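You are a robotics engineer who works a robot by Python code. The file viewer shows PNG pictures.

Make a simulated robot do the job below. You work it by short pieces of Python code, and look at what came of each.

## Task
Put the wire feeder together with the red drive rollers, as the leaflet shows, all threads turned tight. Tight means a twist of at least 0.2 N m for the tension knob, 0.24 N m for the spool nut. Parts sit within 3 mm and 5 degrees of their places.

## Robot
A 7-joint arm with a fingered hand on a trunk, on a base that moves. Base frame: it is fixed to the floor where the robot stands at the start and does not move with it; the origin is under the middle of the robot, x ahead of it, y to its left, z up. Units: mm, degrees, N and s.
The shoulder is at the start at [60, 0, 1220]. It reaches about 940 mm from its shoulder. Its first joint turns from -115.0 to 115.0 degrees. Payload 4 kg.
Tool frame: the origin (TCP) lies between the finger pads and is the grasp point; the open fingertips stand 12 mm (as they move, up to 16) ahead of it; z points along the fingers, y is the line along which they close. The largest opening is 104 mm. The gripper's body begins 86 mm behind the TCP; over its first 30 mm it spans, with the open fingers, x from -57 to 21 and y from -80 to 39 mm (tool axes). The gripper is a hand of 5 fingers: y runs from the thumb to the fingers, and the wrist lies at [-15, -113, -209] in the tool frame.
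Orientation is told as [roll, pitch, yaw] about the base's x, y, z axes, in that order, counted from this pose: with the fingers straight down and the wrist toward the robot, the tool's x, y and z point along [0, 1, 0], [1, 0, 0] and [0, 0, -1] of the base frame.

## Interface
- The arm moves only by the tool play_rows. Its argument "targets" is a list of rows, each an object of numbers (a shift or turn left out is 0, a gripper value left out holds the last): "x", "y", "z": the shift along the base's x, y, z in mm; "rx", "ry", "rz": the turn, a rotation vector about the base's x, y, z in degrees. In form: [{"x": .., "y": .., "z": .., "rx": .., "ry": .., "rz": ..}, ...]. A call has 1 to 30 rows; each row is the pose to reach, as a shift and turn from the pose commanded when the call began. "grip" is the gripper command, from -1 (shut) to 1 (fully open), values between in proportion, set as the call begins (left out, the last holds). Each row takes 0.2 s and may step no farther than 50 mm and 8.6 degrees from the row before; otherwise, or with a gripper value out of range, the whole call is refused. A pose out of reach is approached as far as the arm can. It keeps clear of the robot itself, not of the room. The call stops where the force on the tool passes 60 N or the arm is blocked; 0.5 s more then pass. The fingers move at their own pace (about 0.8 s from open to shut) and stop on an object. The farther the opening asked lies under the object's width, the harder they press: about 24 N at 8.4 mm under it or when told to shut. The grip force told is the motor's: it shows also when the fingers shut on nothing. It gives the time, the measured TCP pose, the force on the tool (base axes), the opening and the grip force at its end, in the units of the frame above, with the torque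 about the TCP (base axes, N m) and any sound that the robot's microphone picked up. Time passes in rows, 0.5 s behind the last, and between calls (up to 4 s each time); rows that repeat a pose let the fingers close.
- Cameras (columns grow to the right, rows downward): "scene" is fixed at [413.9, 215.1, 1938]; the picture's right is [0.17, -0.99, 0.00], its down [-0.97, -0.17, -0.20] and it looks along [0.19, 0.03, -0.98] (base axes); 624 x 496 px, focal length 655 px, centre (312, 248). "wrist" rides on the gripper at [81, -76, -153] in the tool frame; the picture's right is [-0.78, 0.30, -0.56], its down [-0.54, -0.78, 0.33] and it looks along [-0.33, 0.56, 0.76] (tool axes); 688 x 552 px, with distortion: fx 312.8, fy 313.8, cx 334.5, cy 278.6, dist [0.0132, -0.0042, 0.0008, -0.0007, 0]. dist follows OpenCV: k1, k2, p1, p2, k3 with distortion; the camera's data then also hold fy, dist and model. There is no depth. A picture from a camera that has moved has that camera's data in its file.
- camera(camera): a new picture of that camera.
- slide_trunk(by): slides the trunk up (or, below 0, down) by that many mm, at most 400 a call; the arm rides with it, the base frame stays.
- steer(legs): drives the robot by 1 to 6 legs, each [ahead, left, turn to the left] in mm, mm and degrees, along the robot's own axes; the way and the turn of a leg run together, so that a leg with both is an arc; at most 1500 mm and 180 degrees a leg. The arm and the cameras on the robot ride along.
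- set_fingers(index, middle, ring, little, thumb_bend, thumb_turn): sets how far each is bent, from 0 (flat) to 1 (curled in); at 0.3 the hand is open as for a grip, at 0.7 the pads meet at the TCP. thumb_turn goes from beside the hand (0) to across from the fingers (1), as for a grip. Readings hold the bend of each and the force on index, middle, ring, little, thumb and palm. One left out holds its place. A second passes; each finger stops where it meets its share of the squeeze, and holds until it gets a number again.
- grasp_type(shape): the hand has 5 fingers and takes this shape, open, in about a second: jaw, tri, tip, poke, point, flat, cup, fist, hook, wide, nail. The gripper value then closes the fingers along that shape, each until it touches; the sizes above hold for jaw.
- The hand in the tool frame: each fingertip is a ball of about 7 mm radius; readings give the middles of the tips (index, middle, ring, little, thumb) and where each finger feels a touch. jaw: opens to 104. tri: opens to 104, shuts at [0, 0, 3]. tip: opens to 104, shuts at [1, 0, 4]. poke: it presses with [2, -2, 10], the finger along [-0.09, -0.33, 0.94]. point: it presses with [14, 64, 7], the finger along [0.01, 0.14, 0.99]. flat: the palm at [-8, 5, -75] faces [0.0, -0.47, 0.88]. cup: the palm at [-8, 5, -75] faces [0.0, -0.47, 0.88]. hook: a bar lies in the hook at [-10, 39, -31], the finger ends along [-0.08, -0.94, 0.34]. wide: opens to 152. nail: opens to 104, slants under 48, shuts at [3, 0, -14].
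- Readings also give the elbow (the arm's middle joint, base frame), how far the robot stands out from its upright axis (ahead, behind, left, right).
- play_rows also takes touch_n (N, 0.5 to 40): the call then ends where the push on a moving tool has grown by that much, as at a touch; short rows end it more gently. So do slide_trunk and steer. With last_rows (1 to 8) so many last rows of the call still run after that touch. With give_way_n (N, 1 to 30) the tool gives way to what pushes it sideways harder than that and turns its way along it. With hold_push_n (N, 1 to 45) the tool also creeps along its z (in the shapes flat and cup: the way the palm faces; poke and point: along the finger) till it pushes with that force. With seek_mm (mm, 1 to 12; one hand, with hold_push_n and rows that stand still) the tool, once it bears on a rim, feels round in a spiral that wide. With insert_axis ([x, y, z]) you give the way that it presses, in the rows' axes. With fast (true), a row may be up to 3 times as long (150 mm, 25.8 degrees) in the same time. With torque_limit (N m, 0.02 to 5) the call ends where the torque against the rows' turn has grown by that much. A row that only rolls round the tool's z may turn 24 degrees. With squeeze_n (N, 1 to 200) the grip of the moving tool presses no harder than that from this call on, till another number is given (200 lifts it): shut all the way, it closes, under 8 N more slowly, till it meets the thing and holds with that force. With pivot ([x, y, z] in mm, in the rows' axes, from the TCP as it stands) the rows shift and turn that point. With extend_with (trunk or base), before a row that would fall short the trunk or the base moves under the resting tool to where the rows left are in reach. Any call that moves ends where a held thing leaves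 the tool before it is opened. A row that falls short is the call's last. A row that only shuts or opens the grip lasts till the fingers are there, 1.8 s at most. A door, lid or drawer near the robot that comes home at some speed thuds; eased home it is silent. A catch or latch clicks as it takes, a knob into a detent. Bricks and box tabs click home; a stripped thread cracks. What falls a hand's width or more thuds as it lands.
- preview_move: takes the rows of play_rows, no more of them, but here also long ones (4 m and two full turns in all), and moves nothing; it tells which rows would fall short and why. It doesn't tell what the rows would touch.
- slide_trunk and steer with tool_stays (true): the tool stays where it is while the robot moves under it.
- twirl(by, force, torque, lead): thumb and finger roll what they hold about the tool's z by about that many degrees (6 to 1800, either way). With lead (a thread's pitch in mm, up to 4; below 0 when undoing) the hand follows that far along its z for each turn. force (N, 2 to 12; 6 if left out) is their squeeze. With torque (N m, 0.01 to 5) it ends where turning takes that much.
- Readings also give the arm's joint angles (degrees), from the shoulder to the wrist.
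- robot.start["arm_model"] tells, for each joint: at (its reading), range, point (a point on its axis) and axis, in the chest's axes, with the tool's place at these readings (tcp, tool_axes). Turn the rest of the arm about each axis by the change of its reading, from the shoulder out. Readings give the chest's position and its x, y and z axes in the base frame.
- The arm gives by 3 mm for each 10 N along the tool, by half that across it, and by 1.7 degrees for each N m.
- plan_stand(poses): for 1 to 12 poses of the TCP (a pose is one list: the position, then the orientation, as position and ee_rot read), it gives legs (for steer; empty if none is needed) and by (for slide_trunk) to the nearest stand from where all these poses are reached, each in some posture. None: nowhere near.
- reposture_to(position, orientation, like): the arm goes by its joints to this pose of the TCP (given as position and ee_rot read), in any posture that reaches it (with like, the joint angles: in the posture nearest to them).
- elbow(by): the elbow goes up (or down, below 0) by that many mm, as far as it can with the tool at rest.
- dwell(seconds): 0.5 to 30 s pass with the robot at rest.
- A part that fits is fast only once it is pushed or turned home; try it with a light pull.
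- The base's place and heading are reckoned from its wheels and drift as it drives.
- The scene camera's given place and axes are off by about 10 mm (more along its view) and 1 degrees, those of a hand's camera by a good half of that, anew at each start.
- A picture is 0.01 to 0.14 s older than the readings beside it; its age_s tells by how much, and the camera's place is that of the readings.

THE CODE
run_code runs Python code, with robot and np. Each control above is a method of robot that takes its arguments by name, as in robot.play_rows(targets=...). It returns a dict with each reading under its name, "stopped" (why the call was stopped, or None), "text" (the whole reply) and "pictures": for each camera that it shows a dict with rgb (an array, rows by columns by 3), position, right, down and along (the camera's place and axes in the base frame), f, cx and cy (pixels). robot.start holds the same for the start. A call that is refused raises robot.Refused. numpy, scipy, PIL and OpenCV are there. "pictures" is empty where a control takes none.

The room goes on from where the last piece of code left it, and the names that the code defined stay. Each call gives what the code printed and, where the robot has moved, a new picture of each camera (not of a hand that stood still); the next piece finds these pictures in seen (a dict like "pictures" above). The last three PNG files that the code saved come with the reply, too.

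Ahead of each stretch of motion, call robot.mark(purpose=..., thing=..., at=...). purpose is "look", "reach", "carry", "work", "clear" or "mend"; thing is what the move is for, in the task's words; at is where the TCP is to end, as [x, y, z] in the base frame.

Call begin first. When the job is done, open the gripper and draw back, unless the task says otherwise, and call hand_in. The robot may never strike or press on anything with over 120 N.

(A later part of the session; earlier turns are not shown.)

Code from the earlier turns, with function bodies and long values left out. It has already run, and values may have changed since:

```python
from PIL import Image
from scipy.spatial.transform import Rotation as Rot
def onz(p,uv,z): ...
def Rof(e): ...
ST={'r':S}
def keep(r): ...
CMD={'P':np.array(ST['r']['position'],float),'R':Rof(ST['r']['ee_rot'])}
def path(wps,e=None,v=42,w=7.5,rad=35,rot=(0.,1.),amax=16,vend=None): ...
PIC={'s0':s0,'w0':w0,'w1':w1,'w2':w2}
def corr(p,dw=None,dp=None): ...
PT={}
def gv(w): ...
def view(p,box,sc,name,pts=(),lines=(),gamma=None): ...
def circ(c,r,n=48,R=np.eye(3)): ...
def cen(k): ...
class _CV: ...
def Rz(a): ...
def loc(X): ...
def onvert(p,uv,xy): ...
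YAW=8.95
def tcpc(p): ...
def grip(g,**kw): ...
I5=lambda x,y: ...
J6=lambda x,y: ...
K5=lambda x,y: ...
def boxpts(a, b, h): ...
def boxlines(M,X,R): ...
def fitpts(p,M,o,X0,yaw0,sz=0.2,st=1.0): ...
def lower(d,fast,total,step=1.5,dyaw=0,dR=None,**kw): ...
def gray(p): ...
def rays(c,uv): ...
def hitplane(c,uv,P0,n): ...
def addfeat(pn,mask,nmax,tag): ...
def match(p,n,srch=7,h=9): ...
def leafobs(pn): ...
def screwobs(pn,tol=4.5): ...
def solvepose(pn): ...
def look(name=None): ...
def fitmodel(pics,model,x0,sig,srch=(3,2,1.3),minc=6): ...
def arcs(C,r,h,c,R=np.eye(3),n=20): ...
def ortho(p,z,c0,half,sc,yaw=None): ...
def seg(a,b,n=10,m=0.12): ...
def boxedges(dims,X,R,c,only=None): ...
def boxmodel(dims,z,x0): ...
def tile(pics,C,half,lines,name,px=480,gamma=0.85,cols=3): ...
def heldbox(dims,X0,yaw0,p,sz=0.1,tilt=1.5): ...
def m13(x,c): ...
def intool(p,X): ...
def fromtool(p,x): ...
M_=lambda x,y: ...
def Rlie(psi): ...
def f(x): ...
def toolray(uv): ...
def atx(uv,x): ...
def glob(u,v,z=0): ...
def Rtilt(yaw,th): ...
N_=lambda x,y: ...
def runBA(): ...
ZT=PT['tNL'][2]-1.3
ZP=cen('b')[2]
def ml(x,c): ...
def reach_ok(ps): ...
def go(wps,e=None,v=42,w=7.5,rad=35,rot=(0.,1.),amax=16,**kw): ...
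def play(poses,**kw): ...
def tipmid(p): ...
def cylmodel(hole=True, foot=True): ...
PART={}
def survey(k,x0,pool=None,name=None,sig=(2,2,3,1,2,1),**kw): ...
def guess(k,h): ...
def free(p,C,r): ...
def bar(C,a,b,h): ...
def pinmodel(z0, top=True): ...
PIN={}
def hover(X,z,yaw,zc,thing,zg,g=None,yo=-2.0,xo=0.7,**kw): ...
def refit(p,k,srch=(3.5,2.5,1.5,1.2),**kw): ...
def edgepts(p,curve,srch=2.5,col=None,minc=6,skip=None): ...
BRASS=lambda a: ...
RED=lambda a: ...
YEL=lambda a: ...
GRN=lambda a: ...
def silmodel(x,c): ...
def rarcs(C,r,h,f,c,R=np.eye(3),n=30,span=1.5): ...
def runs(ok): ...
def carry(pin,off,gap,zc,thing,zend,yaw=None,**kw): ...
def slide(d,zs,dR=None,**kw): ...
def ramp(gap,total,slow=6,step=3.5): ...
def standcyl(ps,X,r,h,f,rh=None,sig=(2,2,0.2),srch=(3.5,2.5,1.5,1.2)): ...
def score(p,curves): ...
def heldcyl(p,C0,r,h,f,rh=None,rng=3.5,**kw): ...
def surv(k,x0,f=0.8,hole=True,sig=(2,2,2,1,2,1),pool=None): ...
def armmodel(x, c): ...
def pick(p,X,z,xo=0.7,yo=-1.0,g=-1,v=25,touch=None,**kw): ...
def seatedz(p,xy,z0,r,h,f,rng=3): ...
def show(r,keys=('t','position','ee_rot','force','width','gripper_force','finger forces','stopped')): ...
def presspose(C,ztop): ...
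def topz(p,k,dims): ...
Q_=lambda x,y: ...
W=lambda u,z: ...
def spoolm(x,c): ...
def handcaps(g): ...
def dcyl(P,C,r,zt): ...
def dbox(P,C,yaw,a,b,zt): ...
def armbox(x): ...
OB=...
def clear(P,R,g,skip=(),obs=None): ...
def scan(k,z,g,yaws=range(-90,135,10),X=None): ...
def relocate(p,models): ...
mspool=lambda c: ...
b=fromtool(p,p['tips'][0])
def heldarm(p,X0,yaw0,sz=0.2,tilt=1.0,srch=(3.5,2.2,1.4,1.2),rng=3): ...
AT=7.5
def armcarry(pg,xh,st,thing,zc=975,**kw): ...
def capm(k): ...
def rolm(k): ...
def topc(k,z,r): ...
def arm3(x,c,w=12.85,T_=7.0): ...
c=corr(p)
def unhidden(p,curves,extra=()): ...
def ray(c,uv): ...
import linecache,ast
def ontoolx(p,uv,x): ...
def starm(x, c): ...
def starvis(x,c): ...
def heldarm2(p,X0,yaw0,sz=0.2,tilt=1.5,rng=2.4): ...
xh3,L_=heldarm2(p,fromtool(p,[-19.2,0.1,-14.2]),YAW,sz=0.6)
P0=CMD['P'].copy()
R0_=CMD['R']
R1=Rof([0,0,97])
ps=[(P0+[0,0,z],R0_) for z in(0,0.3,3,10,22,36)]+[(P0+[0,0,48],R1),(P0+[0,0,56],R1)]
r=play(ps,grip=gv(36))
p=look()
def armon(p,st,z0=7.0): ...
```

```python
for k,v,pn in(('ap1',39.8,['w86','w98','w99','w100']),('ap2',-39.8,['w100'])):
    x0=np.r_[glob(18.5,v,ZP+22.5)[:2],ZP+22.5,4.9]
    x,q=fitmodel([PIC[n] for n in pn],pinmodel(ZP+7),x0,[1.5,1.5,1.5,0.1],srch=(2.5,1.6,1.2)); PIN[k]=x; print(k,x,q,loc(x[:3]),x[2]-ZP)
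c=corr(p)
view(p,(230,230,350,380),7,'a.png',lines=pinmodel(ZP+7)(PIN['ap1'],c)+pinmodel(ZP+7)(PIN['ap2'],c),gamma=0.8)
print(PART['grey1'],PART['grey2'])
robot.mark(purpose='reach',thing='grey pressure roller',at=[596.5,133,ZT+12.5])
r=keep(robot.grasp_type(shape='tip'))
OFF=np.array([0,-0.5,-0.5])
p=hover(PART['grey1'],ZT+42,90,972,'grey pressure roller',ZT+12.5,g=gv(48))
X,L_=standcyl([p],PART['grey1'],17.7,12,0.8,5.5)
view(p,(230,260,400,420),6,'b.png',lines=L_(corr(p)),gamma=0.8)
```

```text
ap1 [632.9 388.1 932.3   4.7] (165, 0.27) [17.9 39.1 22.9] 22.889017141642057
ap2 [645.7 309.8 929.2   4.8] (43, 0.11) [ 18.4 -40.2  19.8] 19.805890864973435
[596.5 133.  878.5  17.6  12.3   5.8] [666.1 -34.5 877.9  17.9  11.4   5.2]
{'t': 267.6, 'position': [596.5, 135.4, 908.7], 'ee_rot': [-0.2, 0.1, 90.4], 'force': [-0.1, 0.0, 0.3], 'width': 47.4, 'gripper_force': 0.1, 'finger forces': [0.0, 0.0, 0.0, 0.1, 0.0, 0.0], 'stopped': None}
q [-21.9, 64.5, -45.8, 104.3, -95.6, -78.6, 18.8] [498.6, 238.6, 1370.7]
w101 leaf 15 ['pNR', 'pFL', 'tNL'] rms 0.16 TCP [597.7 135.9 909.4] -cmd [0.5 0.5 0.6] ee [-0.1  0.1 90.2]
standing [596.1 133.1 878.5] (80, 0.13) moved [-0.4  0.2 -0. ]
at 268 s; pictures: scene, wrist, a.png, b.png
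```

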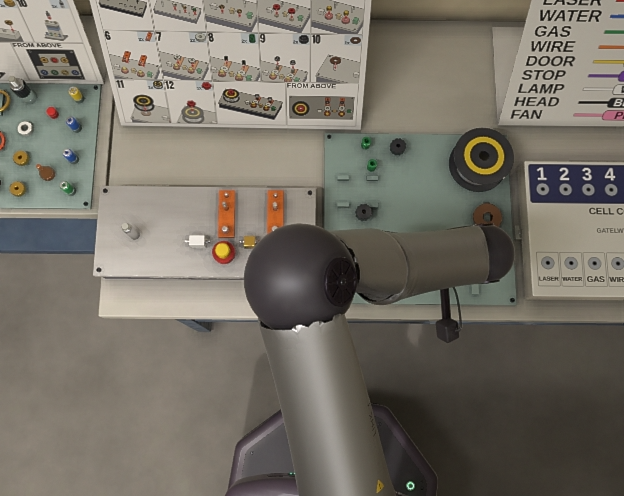

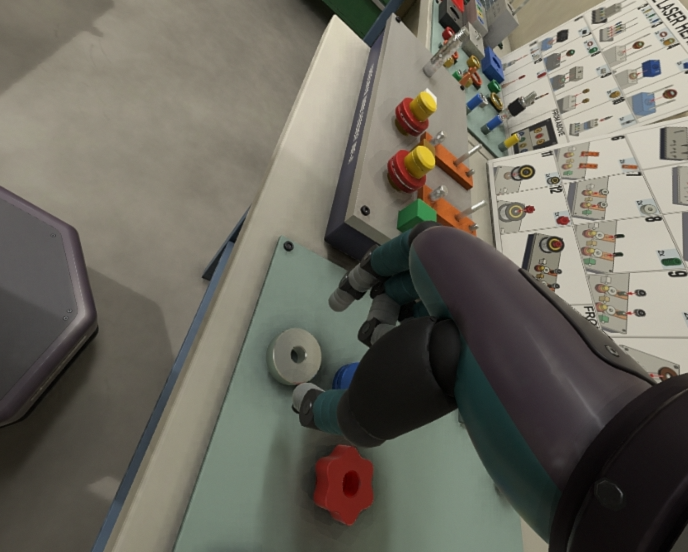

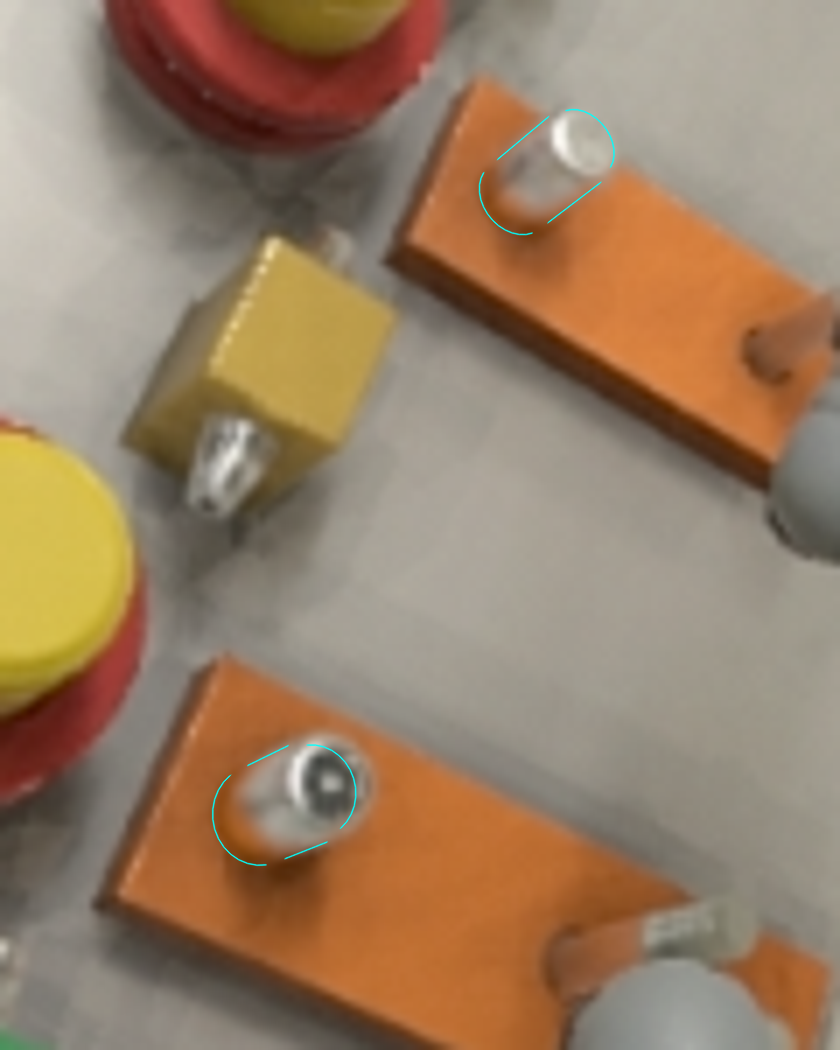

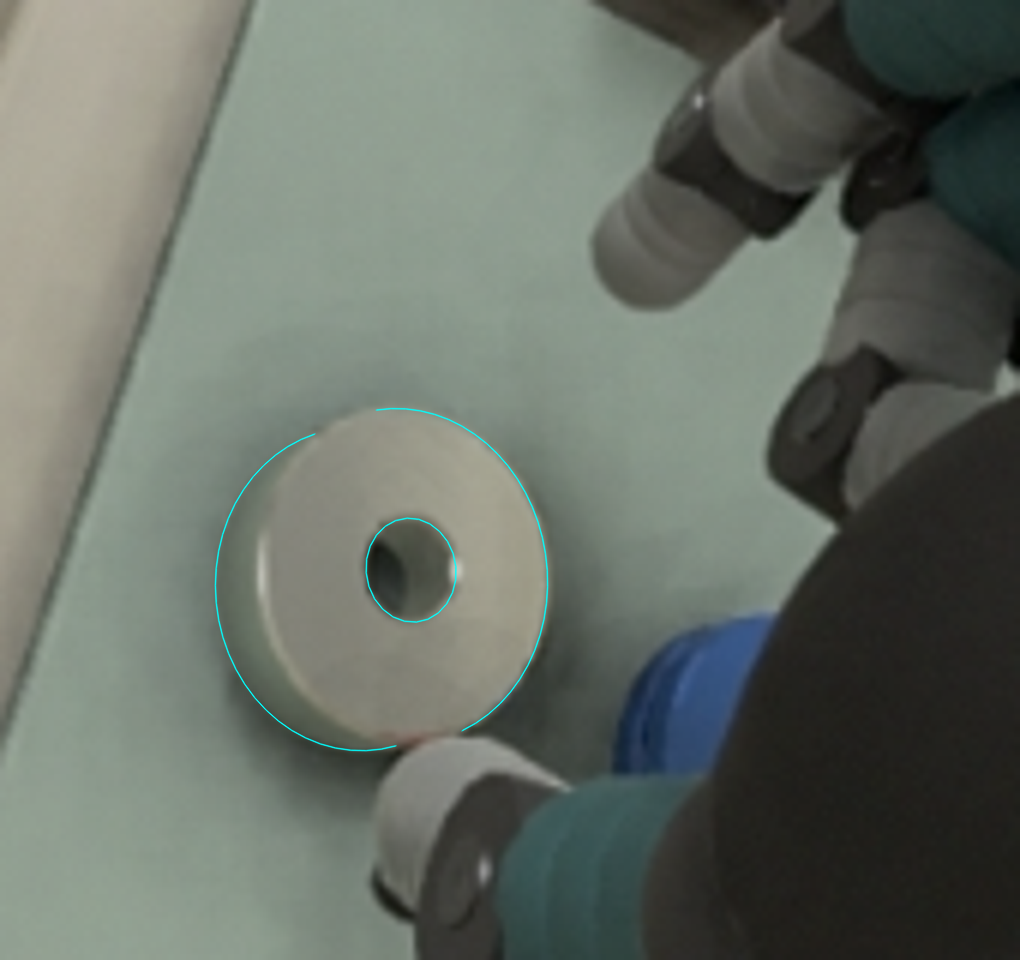

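```python
PIN['ap2'][2]=ZP+22.9
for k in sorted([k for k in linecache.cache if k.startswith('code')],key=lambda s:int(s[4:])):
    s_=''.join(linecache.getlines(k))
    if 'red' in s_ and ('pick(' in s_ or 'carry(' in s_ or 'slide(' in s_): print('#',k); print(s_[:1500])
```

```text
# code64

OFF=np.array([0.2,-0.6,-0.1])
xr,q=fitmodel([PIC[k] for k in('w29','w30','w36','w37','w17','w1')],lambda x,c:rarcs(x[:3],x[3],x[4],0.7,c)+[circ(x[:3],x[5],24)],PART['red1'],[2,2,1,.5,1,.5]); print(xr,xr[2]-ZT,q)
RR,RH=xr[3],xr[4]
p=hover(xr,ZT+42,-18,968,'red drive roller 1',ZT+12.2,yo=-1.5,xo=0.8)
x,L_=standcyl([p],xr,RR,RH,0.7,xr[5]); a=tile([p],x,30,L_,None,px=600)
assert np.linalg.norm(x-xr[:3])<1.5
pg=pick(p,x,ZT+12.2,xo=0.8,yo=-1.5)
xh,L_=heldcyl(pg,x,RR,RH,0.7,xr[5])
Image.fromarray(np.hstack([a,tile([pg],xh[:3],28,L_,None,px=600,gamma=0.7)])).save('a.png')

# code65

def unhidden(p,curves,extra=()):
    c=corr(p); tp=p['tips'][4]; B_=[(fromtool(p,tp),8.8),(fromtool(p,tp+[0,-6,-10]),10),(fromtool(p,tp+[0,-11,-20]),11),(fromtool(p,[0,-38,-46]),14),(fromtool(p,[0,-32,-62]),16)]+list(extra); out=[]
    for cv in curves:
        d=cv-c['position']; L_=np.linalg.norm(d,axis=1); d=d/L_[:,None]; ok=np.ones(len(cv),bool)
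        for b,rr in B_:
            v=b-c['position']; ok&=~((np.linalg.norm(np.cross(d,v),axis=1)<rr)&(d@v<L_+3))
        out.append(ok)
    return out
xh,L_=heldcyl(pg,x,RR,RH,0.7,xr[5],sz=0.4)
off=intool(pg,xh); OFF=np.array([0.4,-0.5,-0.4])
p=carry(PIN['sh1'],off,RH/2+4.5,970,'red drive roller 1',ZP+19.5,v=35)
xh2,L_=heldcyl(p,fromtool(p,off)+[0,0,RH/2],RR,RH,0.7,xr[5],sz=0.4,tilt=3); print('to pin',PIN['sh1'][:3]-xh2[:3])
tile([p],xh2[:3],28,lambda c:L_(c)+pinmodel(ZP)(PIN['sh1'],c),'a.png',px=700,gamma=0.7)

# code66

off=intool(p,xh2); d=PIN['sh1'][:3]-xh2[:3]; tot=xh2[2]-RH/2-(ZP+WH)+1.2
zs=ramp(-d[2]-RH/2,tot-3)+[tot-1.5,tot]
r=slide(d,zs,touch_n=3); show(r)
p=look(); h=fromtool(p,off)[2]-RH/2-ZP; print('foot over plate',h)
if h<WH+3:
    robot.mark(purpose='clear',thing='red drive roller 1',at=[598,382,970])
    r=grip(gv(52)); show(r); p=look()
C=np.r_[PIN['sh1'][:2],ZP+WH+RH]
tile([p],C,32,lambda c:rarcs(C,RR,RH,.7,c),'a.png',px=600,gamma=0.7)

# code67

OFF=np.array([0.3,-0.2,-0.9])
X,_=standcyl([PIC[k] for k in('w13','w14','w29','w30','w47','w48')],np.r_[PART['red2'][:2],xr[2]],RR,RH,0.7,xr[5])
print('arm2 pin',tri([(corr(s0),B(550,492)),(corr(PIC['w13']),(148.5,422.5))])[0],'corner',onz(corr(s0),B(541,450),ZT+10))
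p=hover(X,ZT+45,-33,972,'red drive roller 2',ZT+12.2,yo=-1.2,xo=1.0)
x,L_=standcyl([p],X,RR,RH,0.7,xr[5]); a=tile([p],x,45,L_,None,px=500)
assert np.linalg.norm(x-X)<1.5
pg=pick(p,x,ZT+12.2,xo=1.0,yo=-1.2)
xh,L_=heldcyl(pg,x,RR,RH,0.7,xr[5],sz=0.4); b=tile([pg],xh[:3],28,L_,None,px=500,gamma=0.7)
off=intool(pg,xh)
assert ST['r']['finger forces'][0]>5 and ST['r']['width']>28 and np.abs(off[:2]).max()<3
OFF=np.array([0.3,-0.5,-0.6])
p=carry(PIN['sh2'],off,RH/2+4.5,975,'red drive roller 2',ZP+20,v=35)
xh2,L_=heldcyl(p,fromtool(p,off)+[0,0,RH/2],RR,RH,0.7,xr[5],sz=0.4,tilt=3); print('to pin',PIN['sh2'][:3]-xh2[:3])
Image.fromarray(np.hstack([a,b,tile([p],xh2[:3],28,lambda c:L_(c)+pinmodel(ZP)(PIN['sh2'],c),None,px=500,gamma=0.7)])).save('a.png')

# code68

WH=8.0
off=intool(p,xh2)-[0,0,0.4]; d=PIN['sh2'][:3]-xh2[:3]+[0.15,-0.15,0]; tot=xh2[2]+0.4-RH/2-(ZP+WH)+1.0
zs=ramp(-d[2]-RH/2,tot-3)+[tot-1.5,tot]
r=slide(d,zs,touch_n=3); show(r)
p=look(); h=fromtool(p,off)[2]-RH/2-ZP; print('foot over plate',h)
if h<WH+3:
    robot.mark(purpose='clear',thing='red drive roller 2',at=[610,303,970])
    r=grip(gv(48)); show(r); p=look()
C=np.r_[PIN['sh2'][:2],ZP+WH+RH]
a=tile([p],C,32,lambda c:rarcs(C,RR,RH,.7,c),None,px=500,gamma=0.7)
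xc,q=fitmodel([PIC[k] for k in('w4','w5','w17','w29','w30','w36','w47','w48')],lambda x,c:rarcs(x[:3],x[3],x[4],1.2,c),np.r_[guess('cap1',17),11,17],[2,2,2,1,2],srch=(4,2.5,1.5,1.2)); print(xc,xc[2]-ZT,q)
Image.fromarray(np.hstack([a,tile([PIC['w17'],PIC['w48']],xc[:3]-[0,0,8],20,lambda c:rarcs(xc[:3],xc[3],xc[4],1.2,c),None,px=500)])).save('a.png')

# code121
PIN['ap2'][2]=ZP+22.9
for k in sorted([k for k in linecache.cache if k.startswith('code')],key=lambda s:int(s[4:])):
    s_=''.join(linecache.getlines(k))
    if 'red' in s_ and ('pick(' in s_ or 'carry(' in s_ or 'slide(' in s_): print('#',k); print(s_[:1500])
at 268 s; pictures: none, as the robot has not moved
```

```python
pg=pick(p,X,ZT+12.3,xo=0.9,yo=-1.2,squeeze_n=10)
xh,L_=heldcyl(pg,X,17.7,12,0.8,5.5,sz=0.4); a=tile([pg],xh[:3],28,L_,None,px=550,gamma=0.7)
off=intool(pg,xh); print(ST['r']['finger forces'])
Image.fromarray(a).save('a.png')
assert ST['r']['finger forces'][0]>3 and ST['r']['width']>28 and np.abs(off[:2]).max()<3
OFF=np.array([0.8,-1.0,-1.2])
p=carry(PIN['ap1'],off,6+4.5,974,'grey pressure roller',ZP+20,yaw=95,v=35)
relocate(p,[capm('sh1'),rolm('sh1'),topc('sh2',34.2,10.8),topc('sh2',19.3,18)])
xh2,L_=heldcyl(p,fromtool(p,off)+[0,0,6],17.7,12,0.8,5.5,sz=0.4,tilt=3); print('to pin',PIN['ap1'][:3]-xh2[:3])
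Image.fromarray(np.hstack([a,tile([p],xh2[:3],34,lambda c:L_(c)+pinmodel(ZP+7)(PIN['ap1'],c),None,px=550,gamma=0.7)])).save('a.png')
```

```text
{'t': 268.9, 'position': [597.4, 134.2, 878.6], 'ee_rot': [0.0, 0.0, 90.4], 'force': [0.2, -0.1, 0.5], 'width': 47.4, 'gripper_force': 0.0, 'finger forces': [0.1, 0.0, 0.0, 0.0, 0.0, 0.0], 'stopped': None}
{'t': 270.5, 'position': [597.4, 134.5, 878.3], 'ee_rot': [-0.1, 0.1, 90.4], 'force': [-0.3, 0.3, 0.1], 'width': 29.8, 'gripper_force': 9.4, 'finger forces': [9.3, 0.0, 0.0, 0.1, 9.5, 0.1], 'stopped': None} mean force: [-0.04, 0.07, 0.04]
[0.5, 21.4, 4.4] [0.2, -24.5, 3.7] [[-0.7, 17.8, 3.6], None, None, None, [1.3, -17.3, 2.5]]
w102 leaf 13 ['pNR', 'tNL'] rms 0.11 TCP [597.2 134.2 879.2] -cmd [0.7 0.4 1.1] ee [ 0.   0.1 90.3]
held mid [596.1 133.6 872.7   0.   -1.7  17.7] (73, 0.18) in tool [ 1.1 -0.6  6.6]
[9.3, 0.0, 0.0, 0.1, 9.5, 0.1]
{'t': 273.9, 'position': [633.4, 389.3, 950.0], 'ee_rot': [-0.1, -0.2, 95.1], 'force': [-0.5, -0.9, -0.5], 'width': 30.1, 'gripper_force': 9.7, 'finger forces': [9.8, 0.0, 0.0, 0.0, 9.7, 0.0], 'stopped': None}
[0.5, 21.4, 4.4] [-0.1, -23.1, 3.0] q [-47.9, 60.0, -41.6, 93.0, -91.2, -67.9, 48.1]
w103 leaf 0 ['pFL', 'pNL'] rms 0.28 TCP [634.6 389.2 949.3] -cmd [ 1.5 -0.7 -1.3] ee [-0.1 -0.2 95.2]
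relocated by [-0.5 -1.   0.4] (158, 0.26) TCP [634.2 388.2 949.6]
held mid [633.6 388.  942.8  -0.8  -3.   17.7] (76, 0.19) in tool [ 0.6 -0.2  6.8]
to pin [ -0.7   0.2 -10.6]
at 274 s; pictures: scene, wrist, a.png
```

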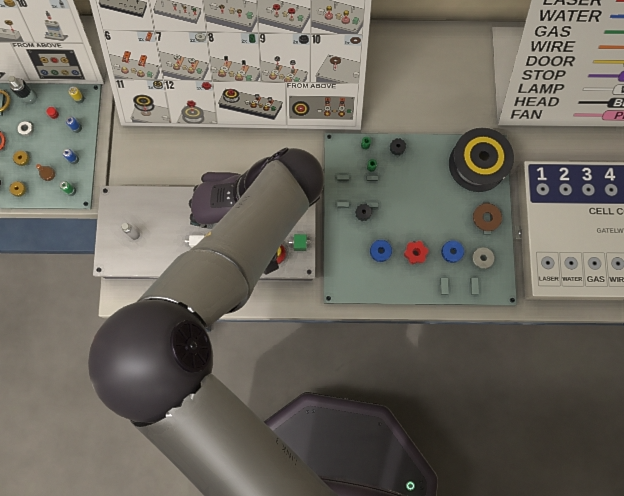

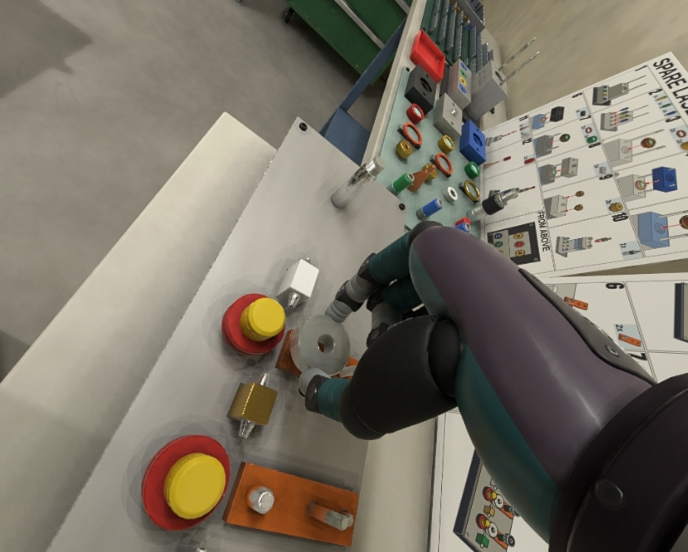

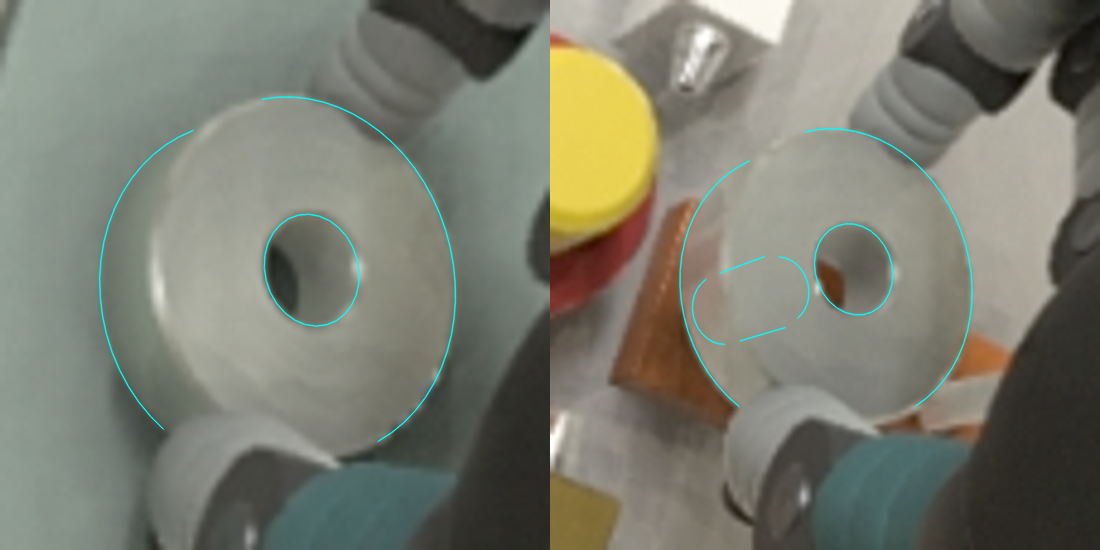

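```python
def setgrey(p,xh2,k,adj=(0,0,0)):
    off=intool(p,xh2); d=PIN[k][:3]-xh2[:3]+adj; tot=xh2[2]-6-(ZP+7.5)+1.0
    r=slide(d,ramp(-d[2]-6,tot-3)+[tot-1.5,tot],touch_n=3); show(r)
    p=look(); h=fromtool(p,off)[2]-6-ZP; print('foot over plate',h)
    if h<10.5:
        robot.mark(purpose='clear',thing='grey pressure roller',at=[float(CMD['P'][0]),float(CMD['P'][1]),970])
        r=grip(gv(45)); show(r); p=look()
    C=np.r_[PIN[k][:2],ZP+19.8]
    tile([p],C,42,lambda c:rarcs(C,17.7,12,.8,c),'a.png',px=700,gamma=0.8)
    return p
p=setgrey(p,xh2,'ap1',(0.15,0,0))
print(seatedz(p,PIN['ap1'],ZP+20,17.7,12,0.8))
```

```text
{'t': 276.4, 'position': [632.5, 390.8, 930.1], 'ee_rot': [-0.1, -0.2, 95.1], 'force': [0.2, -0.1, 0.6], 'width': 30.8, 'gripper_force': 10.2, 'finger forces': [9.6, 0.0, 0.0, 0.0, 10.0, 0.0], 'stopped': None}
w104 leaf 0 ['pFL', 'pNL'] rms 0.18 TCP [633.2 389.9 929.4] -cmd [ 0.6 -0.1 -0.2] ee [-0.  -0.2 95.1]
foot over plate 7.246307398104591
{'t': 277.9, 'position': [632.2, 391.1, 929.6], 'ee_rot': [0.1, -0.2, 95.1], 'force': [0.3, 0.1, 0.0], 'width': 44.8, 'gripper_force': 0.0, 'finger forces': [0.1, 0.0, 0.0, 0.0, 0.0, 0.0], 'stopped': None} mean force: [0.08, -0.14, 0.55]
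w105 leaf 0 ['pFL', 'pNL'] rms 0.28 TCP [633.  390.1 928.9] -cmd [ 0.4  0.  -0.7] ee [-0.  -0.2 95.2]
(np.float64(21.886130474433003), (30, 0.38))
at 278 s; pictures: scene, wrist, a.png
```

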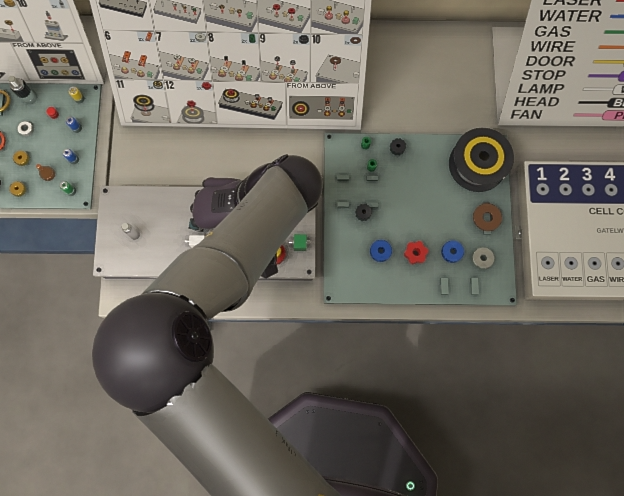

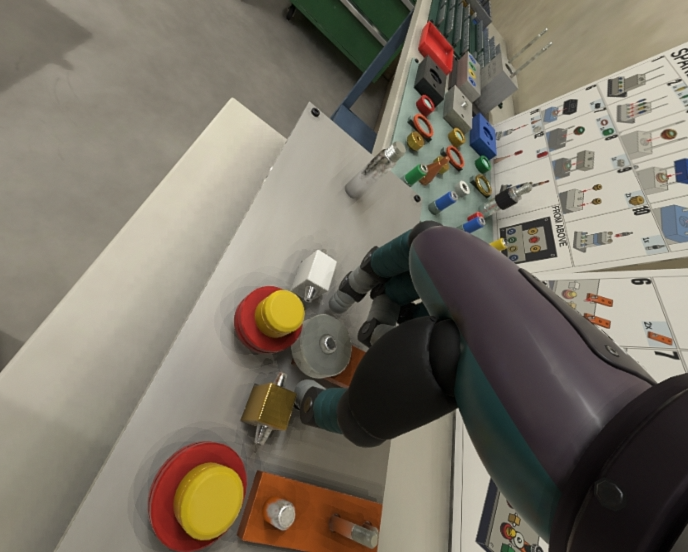

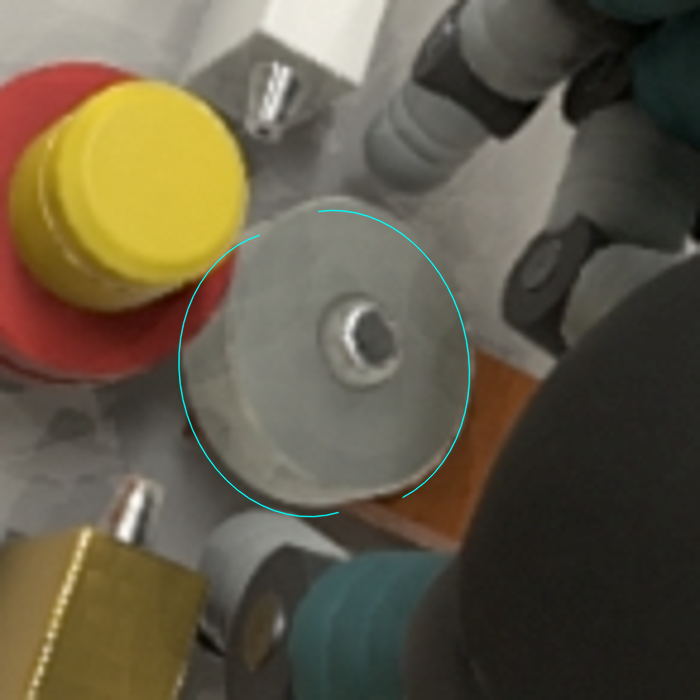

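```python
def gm(x,c): return rarcs(x,17.7,12,.8,c)[:1]+[circ(x,5.6,24)]
x,q=fitmodel([p],gm,np.r_[PIN['ap1'][:2]+[0,1.3],ZP+20],[1,1.5,1.5]); print('grey1 seated',loc(x),q)
OB.pop('grey1',None)
OFF=np.array([0.3,0.3,0])
p=hover(PART['grey2'],ZT+42,30,978,'grey pressure roller',ZT+12.3,g=gv(48),yo=-1.2,xo=0.9)
X,L_=standcyl([p],np.r_[PART['grey2'][:2],ZT+12],17.7,12,0.8,5.5); a=tile([p],X,45,L_,None,px=500)
Image.fromarray(a).save('a.png')
assert np.linalg.norm(X-PART['grey2'][:3])<2
pg=pick(p,X,ZT+12.3,xo=0.7,yo=-1.2,squeeze_n=10)
xh,L_=heldcyl(pg,X,17.7,12,0.8,5.5,sz=0.4); b=tile([pg],xh[:3],28,L_,None,px=500,gamma=0.7)
off=intool(pg,xh); print(ST['r']['finger forces'])
Image.fromarray(np.hstack([a,b])).save('a.png')
assert ST['r']['finger forces'][0]>3 and ST['r']['width']>28 and np.abs(off[:2]).max()<3
OFF=np.array([0.5,-0.8,-0.8])
p=carry(PIN['ap2'],off,6+4.5,972,'grey pressure roller',ZP+20,yaw=97,v=35)
relocate(p,[capm('sh1'),rolm('sh1'),capm('sh2'),rolm('sh2')])
xh2,L_=heldcyl(p,fromtool(p,off)+[0,0,6],17.7,12,0.8,5.5,sz=0.4,tilt=3); print('to pin',PIN['ap2'][:3]-xh2[:3])
Image.fromarray(np.hstack([a,b,tile([p],xh2[:3],34,lambda c:L_(c)+pinmodel(ZP+7)(PIN['ap2'],c),None,px=500,gamma=0.7)])).save('a.png')
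```

```text
grey1 seated [18.2 40.8 20.1] (47, 0.41)
{'t': 282.7, 'position': [664.6, -35.9, 909.2], 'ee_rot': [-0.1, 0.2, 30.2], 'force': [0.0, 0.1, 0.3], 'width': 46.8, 'gripper_force': 0.0, 'finger forces': [0.0, 0.0, 0.1, 0.0, 0.0, 0.0], 'stopped': None}
q [-5.7, 68.2, -49.4, 101.4, -71.5, -67.8, 48.9] [526.8, 151.2, 1350.8]
w106 leaf 0 ['tFL', 'tNR'] rms 0.17 TCP [665.4 -33.8 908.7] -cmd [-1.9  1.2  0.4] ee [-0.2  0.1 30.2]
standing [665.1 -33.8 880. ] (72, 0.16) moved [-1.1  0.7  1.6]
Traceback (most recent call last):
  File "code124", line 8, in <module>
    assert np.linalg.norm(X-PART['grey2'][:3])<2
           ^^^^^^^^^^^^^^^^^^^^^^^^^^^^^^^^^^^^^
AssertionError
at 283 s; pictures: scene, wrist, a.png
```

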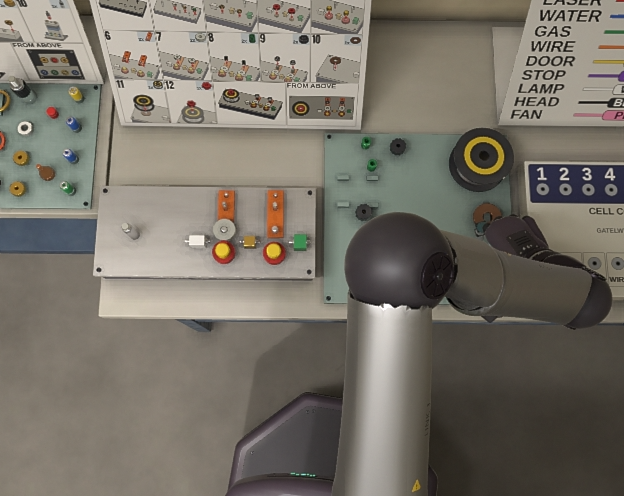

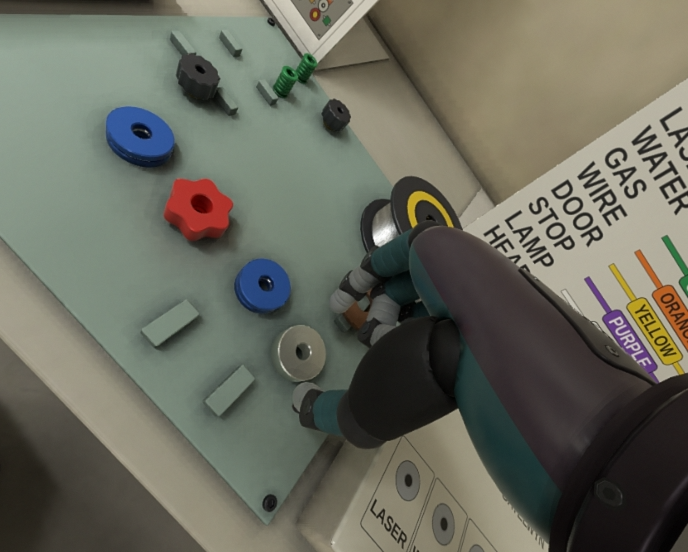

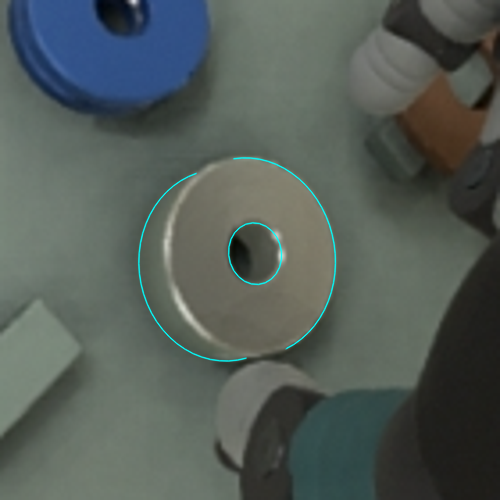

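```python
x,q=fitmodel([p],lambda x,c:rarcs(x[:3],x[3],12,.8,c)+[circ(x[:3],5.5,24)],np.r_[X[:2],ZT+12.3,17.8],[2,2,0.05,0.5]); print(x,q); X=x[:3]
assert np.linalg.norm(X-PART['grey2'][:3])<2.5
pg=pick(p,X,ZT+12.2,xo=0.7,yo=-1.2,squeeze_n=10,touch=4)
xh,L_=heldcyl(pg,X,17.8,12,0.8,5.5,sz=0.4); b=tile([pg],xh[:3],28,L_,None,px=550,gamma=0.7)
off=intool(pg,xh); print(ST['r']['finger forces'])
Image.fromarray(b).save('a.png')
assert ST['r']['finger forces'][0]>3 and ST['r']['width']>28 and np.abs(off[:2]).max()<3
OFF=np.array([0.5,-0.8,-0.8])
p=carry(PIN['ap2'],off,6+4.5,972,'grey pressure roller',ZP+20,yaw=97,v=35)
relocate(p,[capm('sh1'),rolm('sh1'),capm('sh2'),rolm('sh2')])
xh2,L_=heldcyl(p,fromtool(p,off)+[0,0,6],17.8,12,0.8,5.5,sz=0.4,tilt=3); print('to pin',PIN['ap2'][:3]-xh2[:3])
Image.fromarray(np.hstack([b,tile([p],xh2[:3],34,lambda c:L_(c)+pinmodel(ZP+7)(PIN['ap2'],c),None,px=550,gamma=0.7)])).save('a.png')
```

```text
[665.7 -34.  878.7  18. ] (76, 0.17)
{'t': 284.4, 'position': [668.9, -34.5, 879.1], 'ee_rot': [-0.1, 0.2, 30.2], 'force': [0.3, 0.4, -0.1], 'width': 46.8, 'gripper_force': 0.0, 'finger forces': [0.0, 0.0, 0.0, 0.0, 0.0, 0.0], 'stopped': None}
{'t': 286.1, 'position': [668.9, -34.5, 878.8], 'ee_rot': [-0.1, 0.1, 30.2], 'force': [-0.9, 1.4, -0.7], 'width': 28.7, 'gripper_force': 9.8, 'finger forces': [9.8, 0.1, 0.0, 0.0, 9.6, 0.1], 'stopped': None} mean force: [0.1, 0.12, 0.08]
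[-0.2, 20.3, 4.9] [-0.6, -25.0, 2.9] [[-0.7, 15.3, 3.7], None, None, None, [1.6, -19.3, 3.0]]
w107 leaf 0 [] rms 0.00 TCP [668.7 -36.7 879.6] -cmd [-0.3 -1.4  1.4] ee [-0.1  0.1 30.1]
held mid [666.9 -35.9 872.9  -1.5  -0.5  17.9] (68, 0.21) in tool [ 1.6 -1.3  6.8]
[9.8, 0.1, 0.0, 0.0, 9.6, 0.1]
{'t': 290.9, 'position': [646.9, 313.1, 951.4], 'ee_rot': [0.2, -0.1, 97.0], 'force': [-0.3, 0.2, -1.7], 'width': 29.1, 'gripper_force': 10.6, 'finger forces': [9.8, 0.1, 0.0, 0.0, 9.8, 0.1], 'stopped': None}
[-0.2, 20.3, 4.9] [-1.0, -23.6, 2.7] q [-40.5, 61.2, -44.4, 93.5, -94.5, -74.5, 40.6]
w108 leaf 2 ['pNR', 'pFR', 'pFL', 'tNL'] rms 0.25 TCP [647.  311.4 949.7] -cmd [ 0.3 -0.7 -0.6] ee [ 0.2 -0.  97. ]
relocated by [ 0.1 -0.5  0. ] (147, 0.23) TCP [647.  310.8 949.7]
held mid [645.8 309.3 942.8  -1.   -3.5  17.7] (76, 0.21) in tool [ 1.4 -1.4  6.9]
to pin [ -0.1   0.5 -10.5]
at 291 s; pictures: scene, wrist, a.png
```

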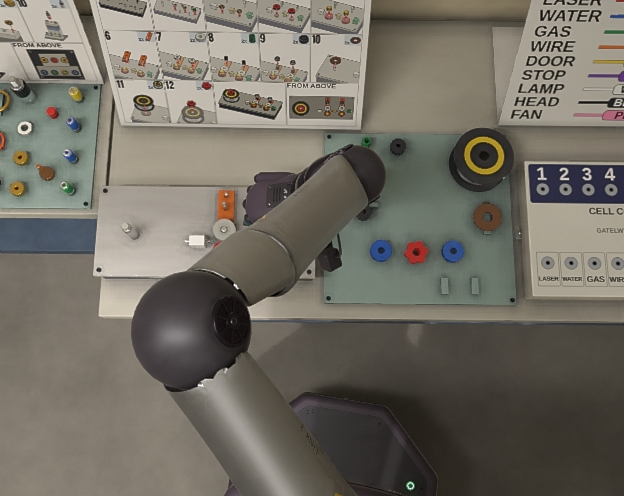

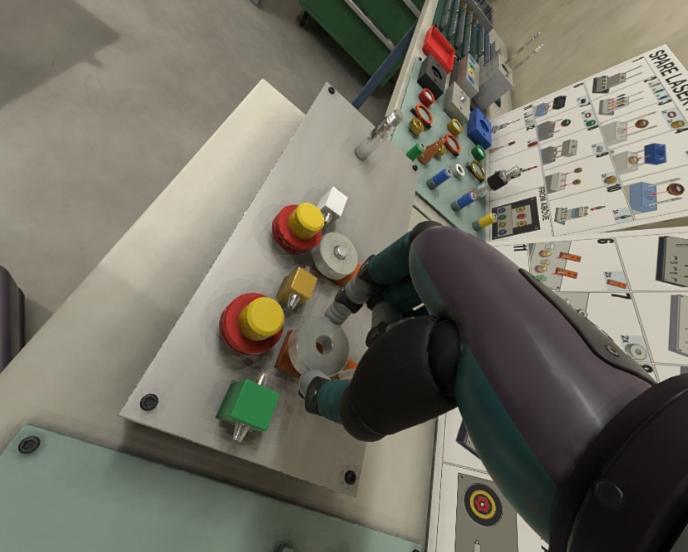

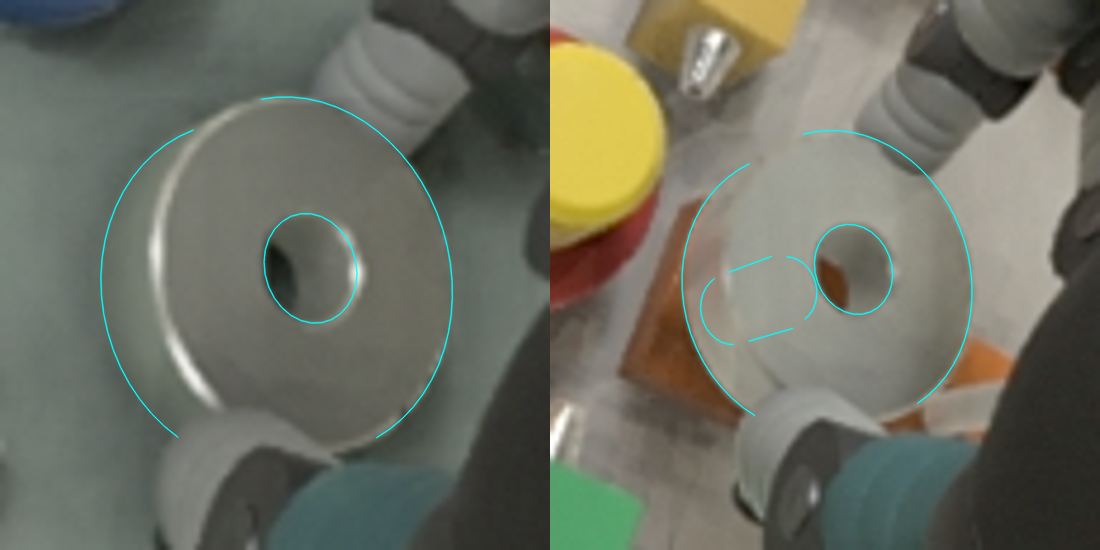

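```python
c=corr(PIC['w100'])
for nm,uvs in(('green',[(211.5,369.5),(243.8,385),(228.5,418.5),(192.5,403.5)]),('brass',[(269.5,264),(286.5,277),(277,294.5),(260,286)])):
    print(nm,[np.round(loc(onz(c,u,ZP+22)),1)[:2] for u in uvs])
def gbox(u0,u1,v0,v1,h):
    def f(W_):
        L=(W_-cen('b'))@Rz(-YAW).T; z=W_[:,2]-ZP
        return np.linalg.norm(np.c_[np.maximum(0,np.maximum(u0-L[:,0],L[:,0]-u1)),np.maximum(0,np.maximum(v0-L[:,1],L[:,1]-v1)),np.maximum(0,z-h)],axis=1)
    return f
OP={'green':gbox(-10.5,10.5,-91,-69.8,22),'brass':gbox(-8,8,-8.5,8.5,22)}
for yaw in(97,101,105,109): print(yaw,[clear(np.r_[PIN['ap2'][:2],ZP+20]-Rof([0,0,yaw])@[1.4,-1.4,0],Rof([0,0,yaw]),g,obs=OP) for g in(24,28.5)])
```

```text
green [array([-10.5, -71.3]), array([ 10.2, -71.9]), array([  9.8, -90.8]), array([-11.4, -90.3])]
brass [array([-7.5,  7.7]), array([7.6, 5.8]), array([  6.4, -10.2]), array([ -6.7, -11. ])]
97 [(1.5, 'green', 'thumb'), (0.3, 'green', 'thumb')]
101 [(2.3, 'brass', 'index'), (1.9, 'brass', 'index')]
105 [(0.5, 'brass', 'index'), (-0.3, 'brass', 'index')]
109 [(-1.2, 'brass', 'index'), (-2.4, 'brass', 'index')]
at 291 s; pictures: none, as the robot has not moved
```

```python
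off=intool(p,xh2); d=PIN['ap2'][:3]-xh2[:3]+[0.0,0.0,0]; tot=xh2[2]-6-(ZP+8)-0.3
r=slide(d,ramp(-d[2]-6,tot-3)+[tot-1.5,tot],dR=Rz(3.5),touch_n=3); show(r)
p=look(); h=fromtool(p,off)[2]-6-ZP; print('foot over plate',h)
if h<11.5:
    robot.mark(purpose='clear',thing='grey pressure roller',at=[float(CMD['P'][0]),float(CMD['P'][1]),970])
    r=grip(gv(44)); show(r); p=look()
relocate(p,[capm('sh1'),rolm('sh1'),capm('sh2'),rolm('sh2')])
x,q=fitmodel([p],gm,np.r_[PIN['ap2'][:2],ZP+20],[1,1.5,1.5]); print('grey2 seated',loc(x),q)
tile([p],x,42,lambda c:gm(x,c),'a.png',px=700,gamma=0.8)
OB.pop('grey2',None)
print(PART['spr1'],PART['spr2'])
for k in('spr1','spr2'): scan(k,ZT+21,19,range(-45,135,15))
```

```text
{'t': 293.4, 'position': [645.6, 313.4, 932.5], 'ee_rot': [0.2, 0.0, 101.0], 'force': [0.2, 0.3, -0.8], 'width': 29.1, 'gripper_force': 9.7, 'finger forces': [9.6, 0.0, 0.0, 0.0, 9.5, 0.1], 'stopped': None}
w109 leaf 2 ['pNR', 'pFR', 'tNL'] rms 0.28 TCP [645.9 312.  931.5] -cmd [-0.7 -0.6  0.3] ee [  0.2  -0.  100.8]
foot over plate 9.261129603204381
{'t': 294.9, 'position': [645.3, 313.4, 932.6], 'ee_rot': [0.2, 0.0, 101.0], 'force': [-0.2, -0.3, 0.2], 'width': 43.6, 'gripper_force': 0.1, 'finger forces': [0.1, 0.0, 0.0, 0.0, 0.0, 0.0], 'stopped': None} mean force: [0.17, -0.05, -0.14]
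w110 leaf 2 ['pNR', 'pFR', 'tNL'] rms 0.31 TCP [645.6 312.  931.7] -cmd [-0.9 -0.6  0.5] ee [  0.2  -0.  100.8]
relocated by [ 0.2 -0.3 -0.4] (151, 0.24) TCP [645.9 311.7 931.3]
grey2 seated [ 16.4 -41.3  22.4] (49, 0.27)
[834.  186.9 887.7   7.7  22.3   4.3] [795.6 171.1 887.6   8.1  19.6   4. ]
spr1 [(-45, 21.8, 'knob2', 'index'), (-30, 17.1, 'spr2', 'thumb'), (-15, 11.6, 'spr2', 'thumb'), (0, 6.9, 'spr2', 'thumb'), (15, 4.2, 'spr2', 'thumb'), (30, 4.2, 'spr2', 'thumb'), (45, 7.0, 'spr2', 'thumb'), (60, 11.7, 'spr2', 'thumb'), (75, 13.4, 'knob2', 'thumb'), (90, 12.0, 'knob2', 'thumb'), (105, 12.9, 'knob2', 'thumb'), (120, 16.1, 'knob2', 'thumb')]
spr2 [(-45, 6.0, 'rail1', 'thumb'), (-30, 3.3, 'rail1', 'thumb'), (-15, 2.5, 'rail1', 'thumb'), (0, 2.5, 'rail1', 'thumb'), (15, 2.5, 'rail1', 'thumb'), (30, 2.5, 'rail1', 'thumb'), (45, 2.7, 'rail1', 'thumb'), (60, 4.6, 'rail1', 'thumb'), (75, 7.9, 'rail1', 'thumb'), (90, 11.8, 'rail1', 'thumb'), (105, 13.6, 'rail1', 'index'), (120, 9.6, 'rail1', 'index')]
at 295 s; pictures: scene, wrist, a.png
```

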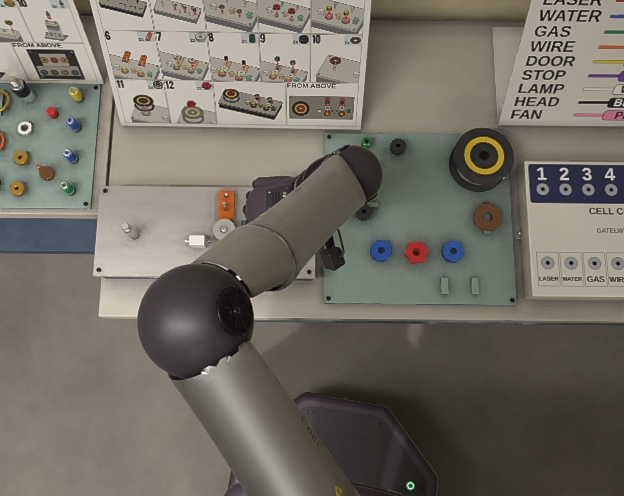

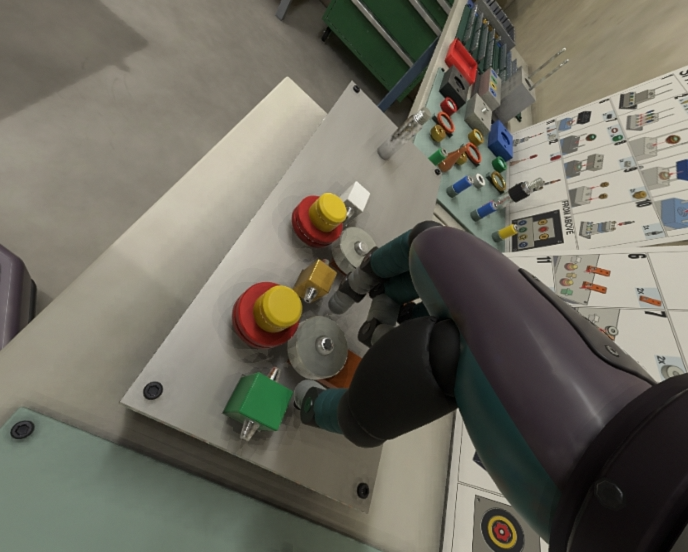

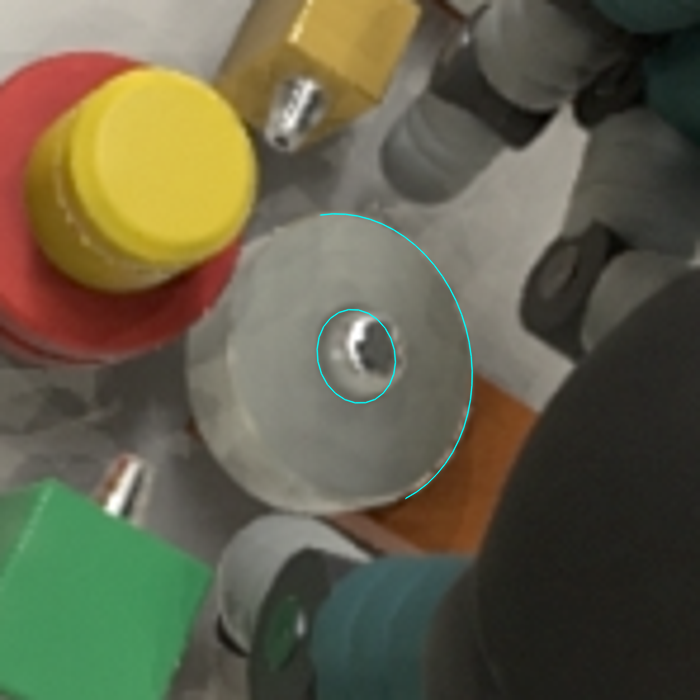

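```python
LP=np.array([loc(PT[k])+[0,0,cen('b')[2]] for k in PT if k.startswith('L')]); print(len(LP),LP.min(0),LP.max(0))
A=np.c_[np.ones(len(LP)),LP[:,1],LP[:,2]-ZT]; co=np.linalg.lstsq(A,LP[:,0],rcond=None)[0]; print(co,np.std(A@co-LP[:,0]))
q=PIC['w93']; c=corr(PIC['w94'])
def onleaf(c,uv):
    o,d=ray(c,uv); f=lambda s:(lambda L:L[0]-co@[1,L[1],L[2]+cen('b')[2]-ZT])(loc(o+s*d)); s=f(0)/(f(0)-f(1)); return loc(o+s*d)+[0,0,cen('b')[2]-ZT]
print('corner',onleaf(c,(167,118)),onleaf(c,(182,10)))
def dleaf(W_):
    L=(W_-cen('b'))@Rz(-YAW).T; z=W_[:,2]-ZT; dn=(co[0]+co[1]*L[:,1]+co[2]*z-L[:,0])/np.hypot(1,co[2]); dv=np.maximum(0,VL-L[:,1])
    return np.where(dv>0,np.hypot(np.maximum(dn,0),dv),dn)
VL=onleaf(c,(167,118))[1]-3
OB['leaflet']=dleaf
BODY=np.array([[x,y,z] for x in(-58,24) for y in(-80,0,40) for z in(-86,-129)]+[[81+a,-76+b,-153+c_] for a in(-25,25) for b in(-25,25) for c_ in(-25,15)])
for k,z in(('spr1',ZT+19),('spr2',ZT+19),('knob2',ZT+15)):
    for yaw in(-45,-20,0,60,75,97,110):
        P=np.r_[PART[k][:2],z]; R=Rof([0,0,yaw]); print(k,yaw,clear(P,R,21 if k[0]=='s' else 26,(k,)),round(dleaf(BODY@R.T+P).min()))
```

```text
30 [ 227.7 -167.   885. ] [ 349.1  172.9 1095.3]
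[217.6   0.    0.6] 0.08894917858491667
corner [ 214.3 -182.8   -1.9] [ 243.8 -181.1   48.9]
spr1 -45 (20.8, 'knob2', 'index') 47
spr1 -20 (12.5, 'spr2', 'thumb') 38
spr1 0 (4.9, 'spr2', 'thumb') 41
spr1 60 (9.2, 'leaflet', 'ring') 21
spr1 75 (9.7, 'leaflet', 'little') 19
spr1 97 (9.4, 'knob2', 'thumb') 28
spr1 110 (11.4, 'knob2', 'thumb') 29
spr2 -45 (5.0, 'rail1', 'thumb') 83
spr2 -20 (0.6, 'rail1', 'thumb') 74
spr2 0 (0.5, 'rail1', 'thumb') 76
spr2 60 (3.0, 'rail1', 'thumb') 56
spr2 75 (7.1, 'rail1', 'thumb') 54
spr2 97 (13.6, 'rail1', 'thumb') 63
spr2 110 (12.2, 'rail1', 'index') 64
knob2 -45 (7.5, 'spr2', 'thumb') 61
knob2 -20 (13.3, 'spr2', 'thumb') 71
knob2 0 (23.3, 'spr2', 'thumb') 62
knob2 60 (14.2, 'spr1', 'index') 68
knob2 75 (8.3, 'spr1', 'index') 52
knob2 97 (7.3, 'spr1', 'index') 38
knob2 110 (11.5, 'spr1', 'index') 41
at 295 s; pictures: none, as the robot has not moved
```

```python
OFF=np.array([0.0,0.0,0.0])
P0=CMD['P'].copy()
R=Rof([0,0,99]); tg=np.r_[PART['spr2'][:2],ZT+48]-R@[1.0,-1.0,0]
robot.mark(purpose='reach',thing='green spring',at=[float(tg[0]),float(tg[1]),ZT+17.5])
ps=path([np.r_[P0[:2],982],[tg[0],tg[1],965],tg],[0,0,99],42,7.5,32,(0.12,0.9),16); reach_ok(ps)
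k=[i for i,q_ in enumerate(ps) if q_[0][2]>950][0]; print(k,len(ps))
r=play(ps); show(r); print(r['joint angles'])
p=look()
def sprm(x,c,r=7.9,h=21): return rarcs(x,r,h,1.2,c)+[circ(x,4.4,20)]
view(p,(250,270,400,420),7,'a.png',lines=sprm(PART['spr2'][:3],corr(p)),gamma=0.7)
```

```text
1 11
{'t': 297.7, 'position': [795.8, 172.1, 915.0], 'ee_rot': [0.0, -0.2, 99.2], 'force': [0.4, 0.0, 0.1], 'width': 43.6, 'gripper_force': 0.1, 'finger forces': [0.0, 0.0, 0.1, 0.0, 0.1, 0.0], 'stopped': None}
[-12.1, 80.3, -44.0, 50.9, -100.0, -87.2, 48.0]
w111 leaf 15 ['pNR', 'pFR'] rms 0.12 TCP [795.9 171.3 914.6] -cmd [-0.5 -0.9  0.3] ee [ 0.1 -0.2 99.2]
at 298 s; pictures: scene, wrist, a.png
```

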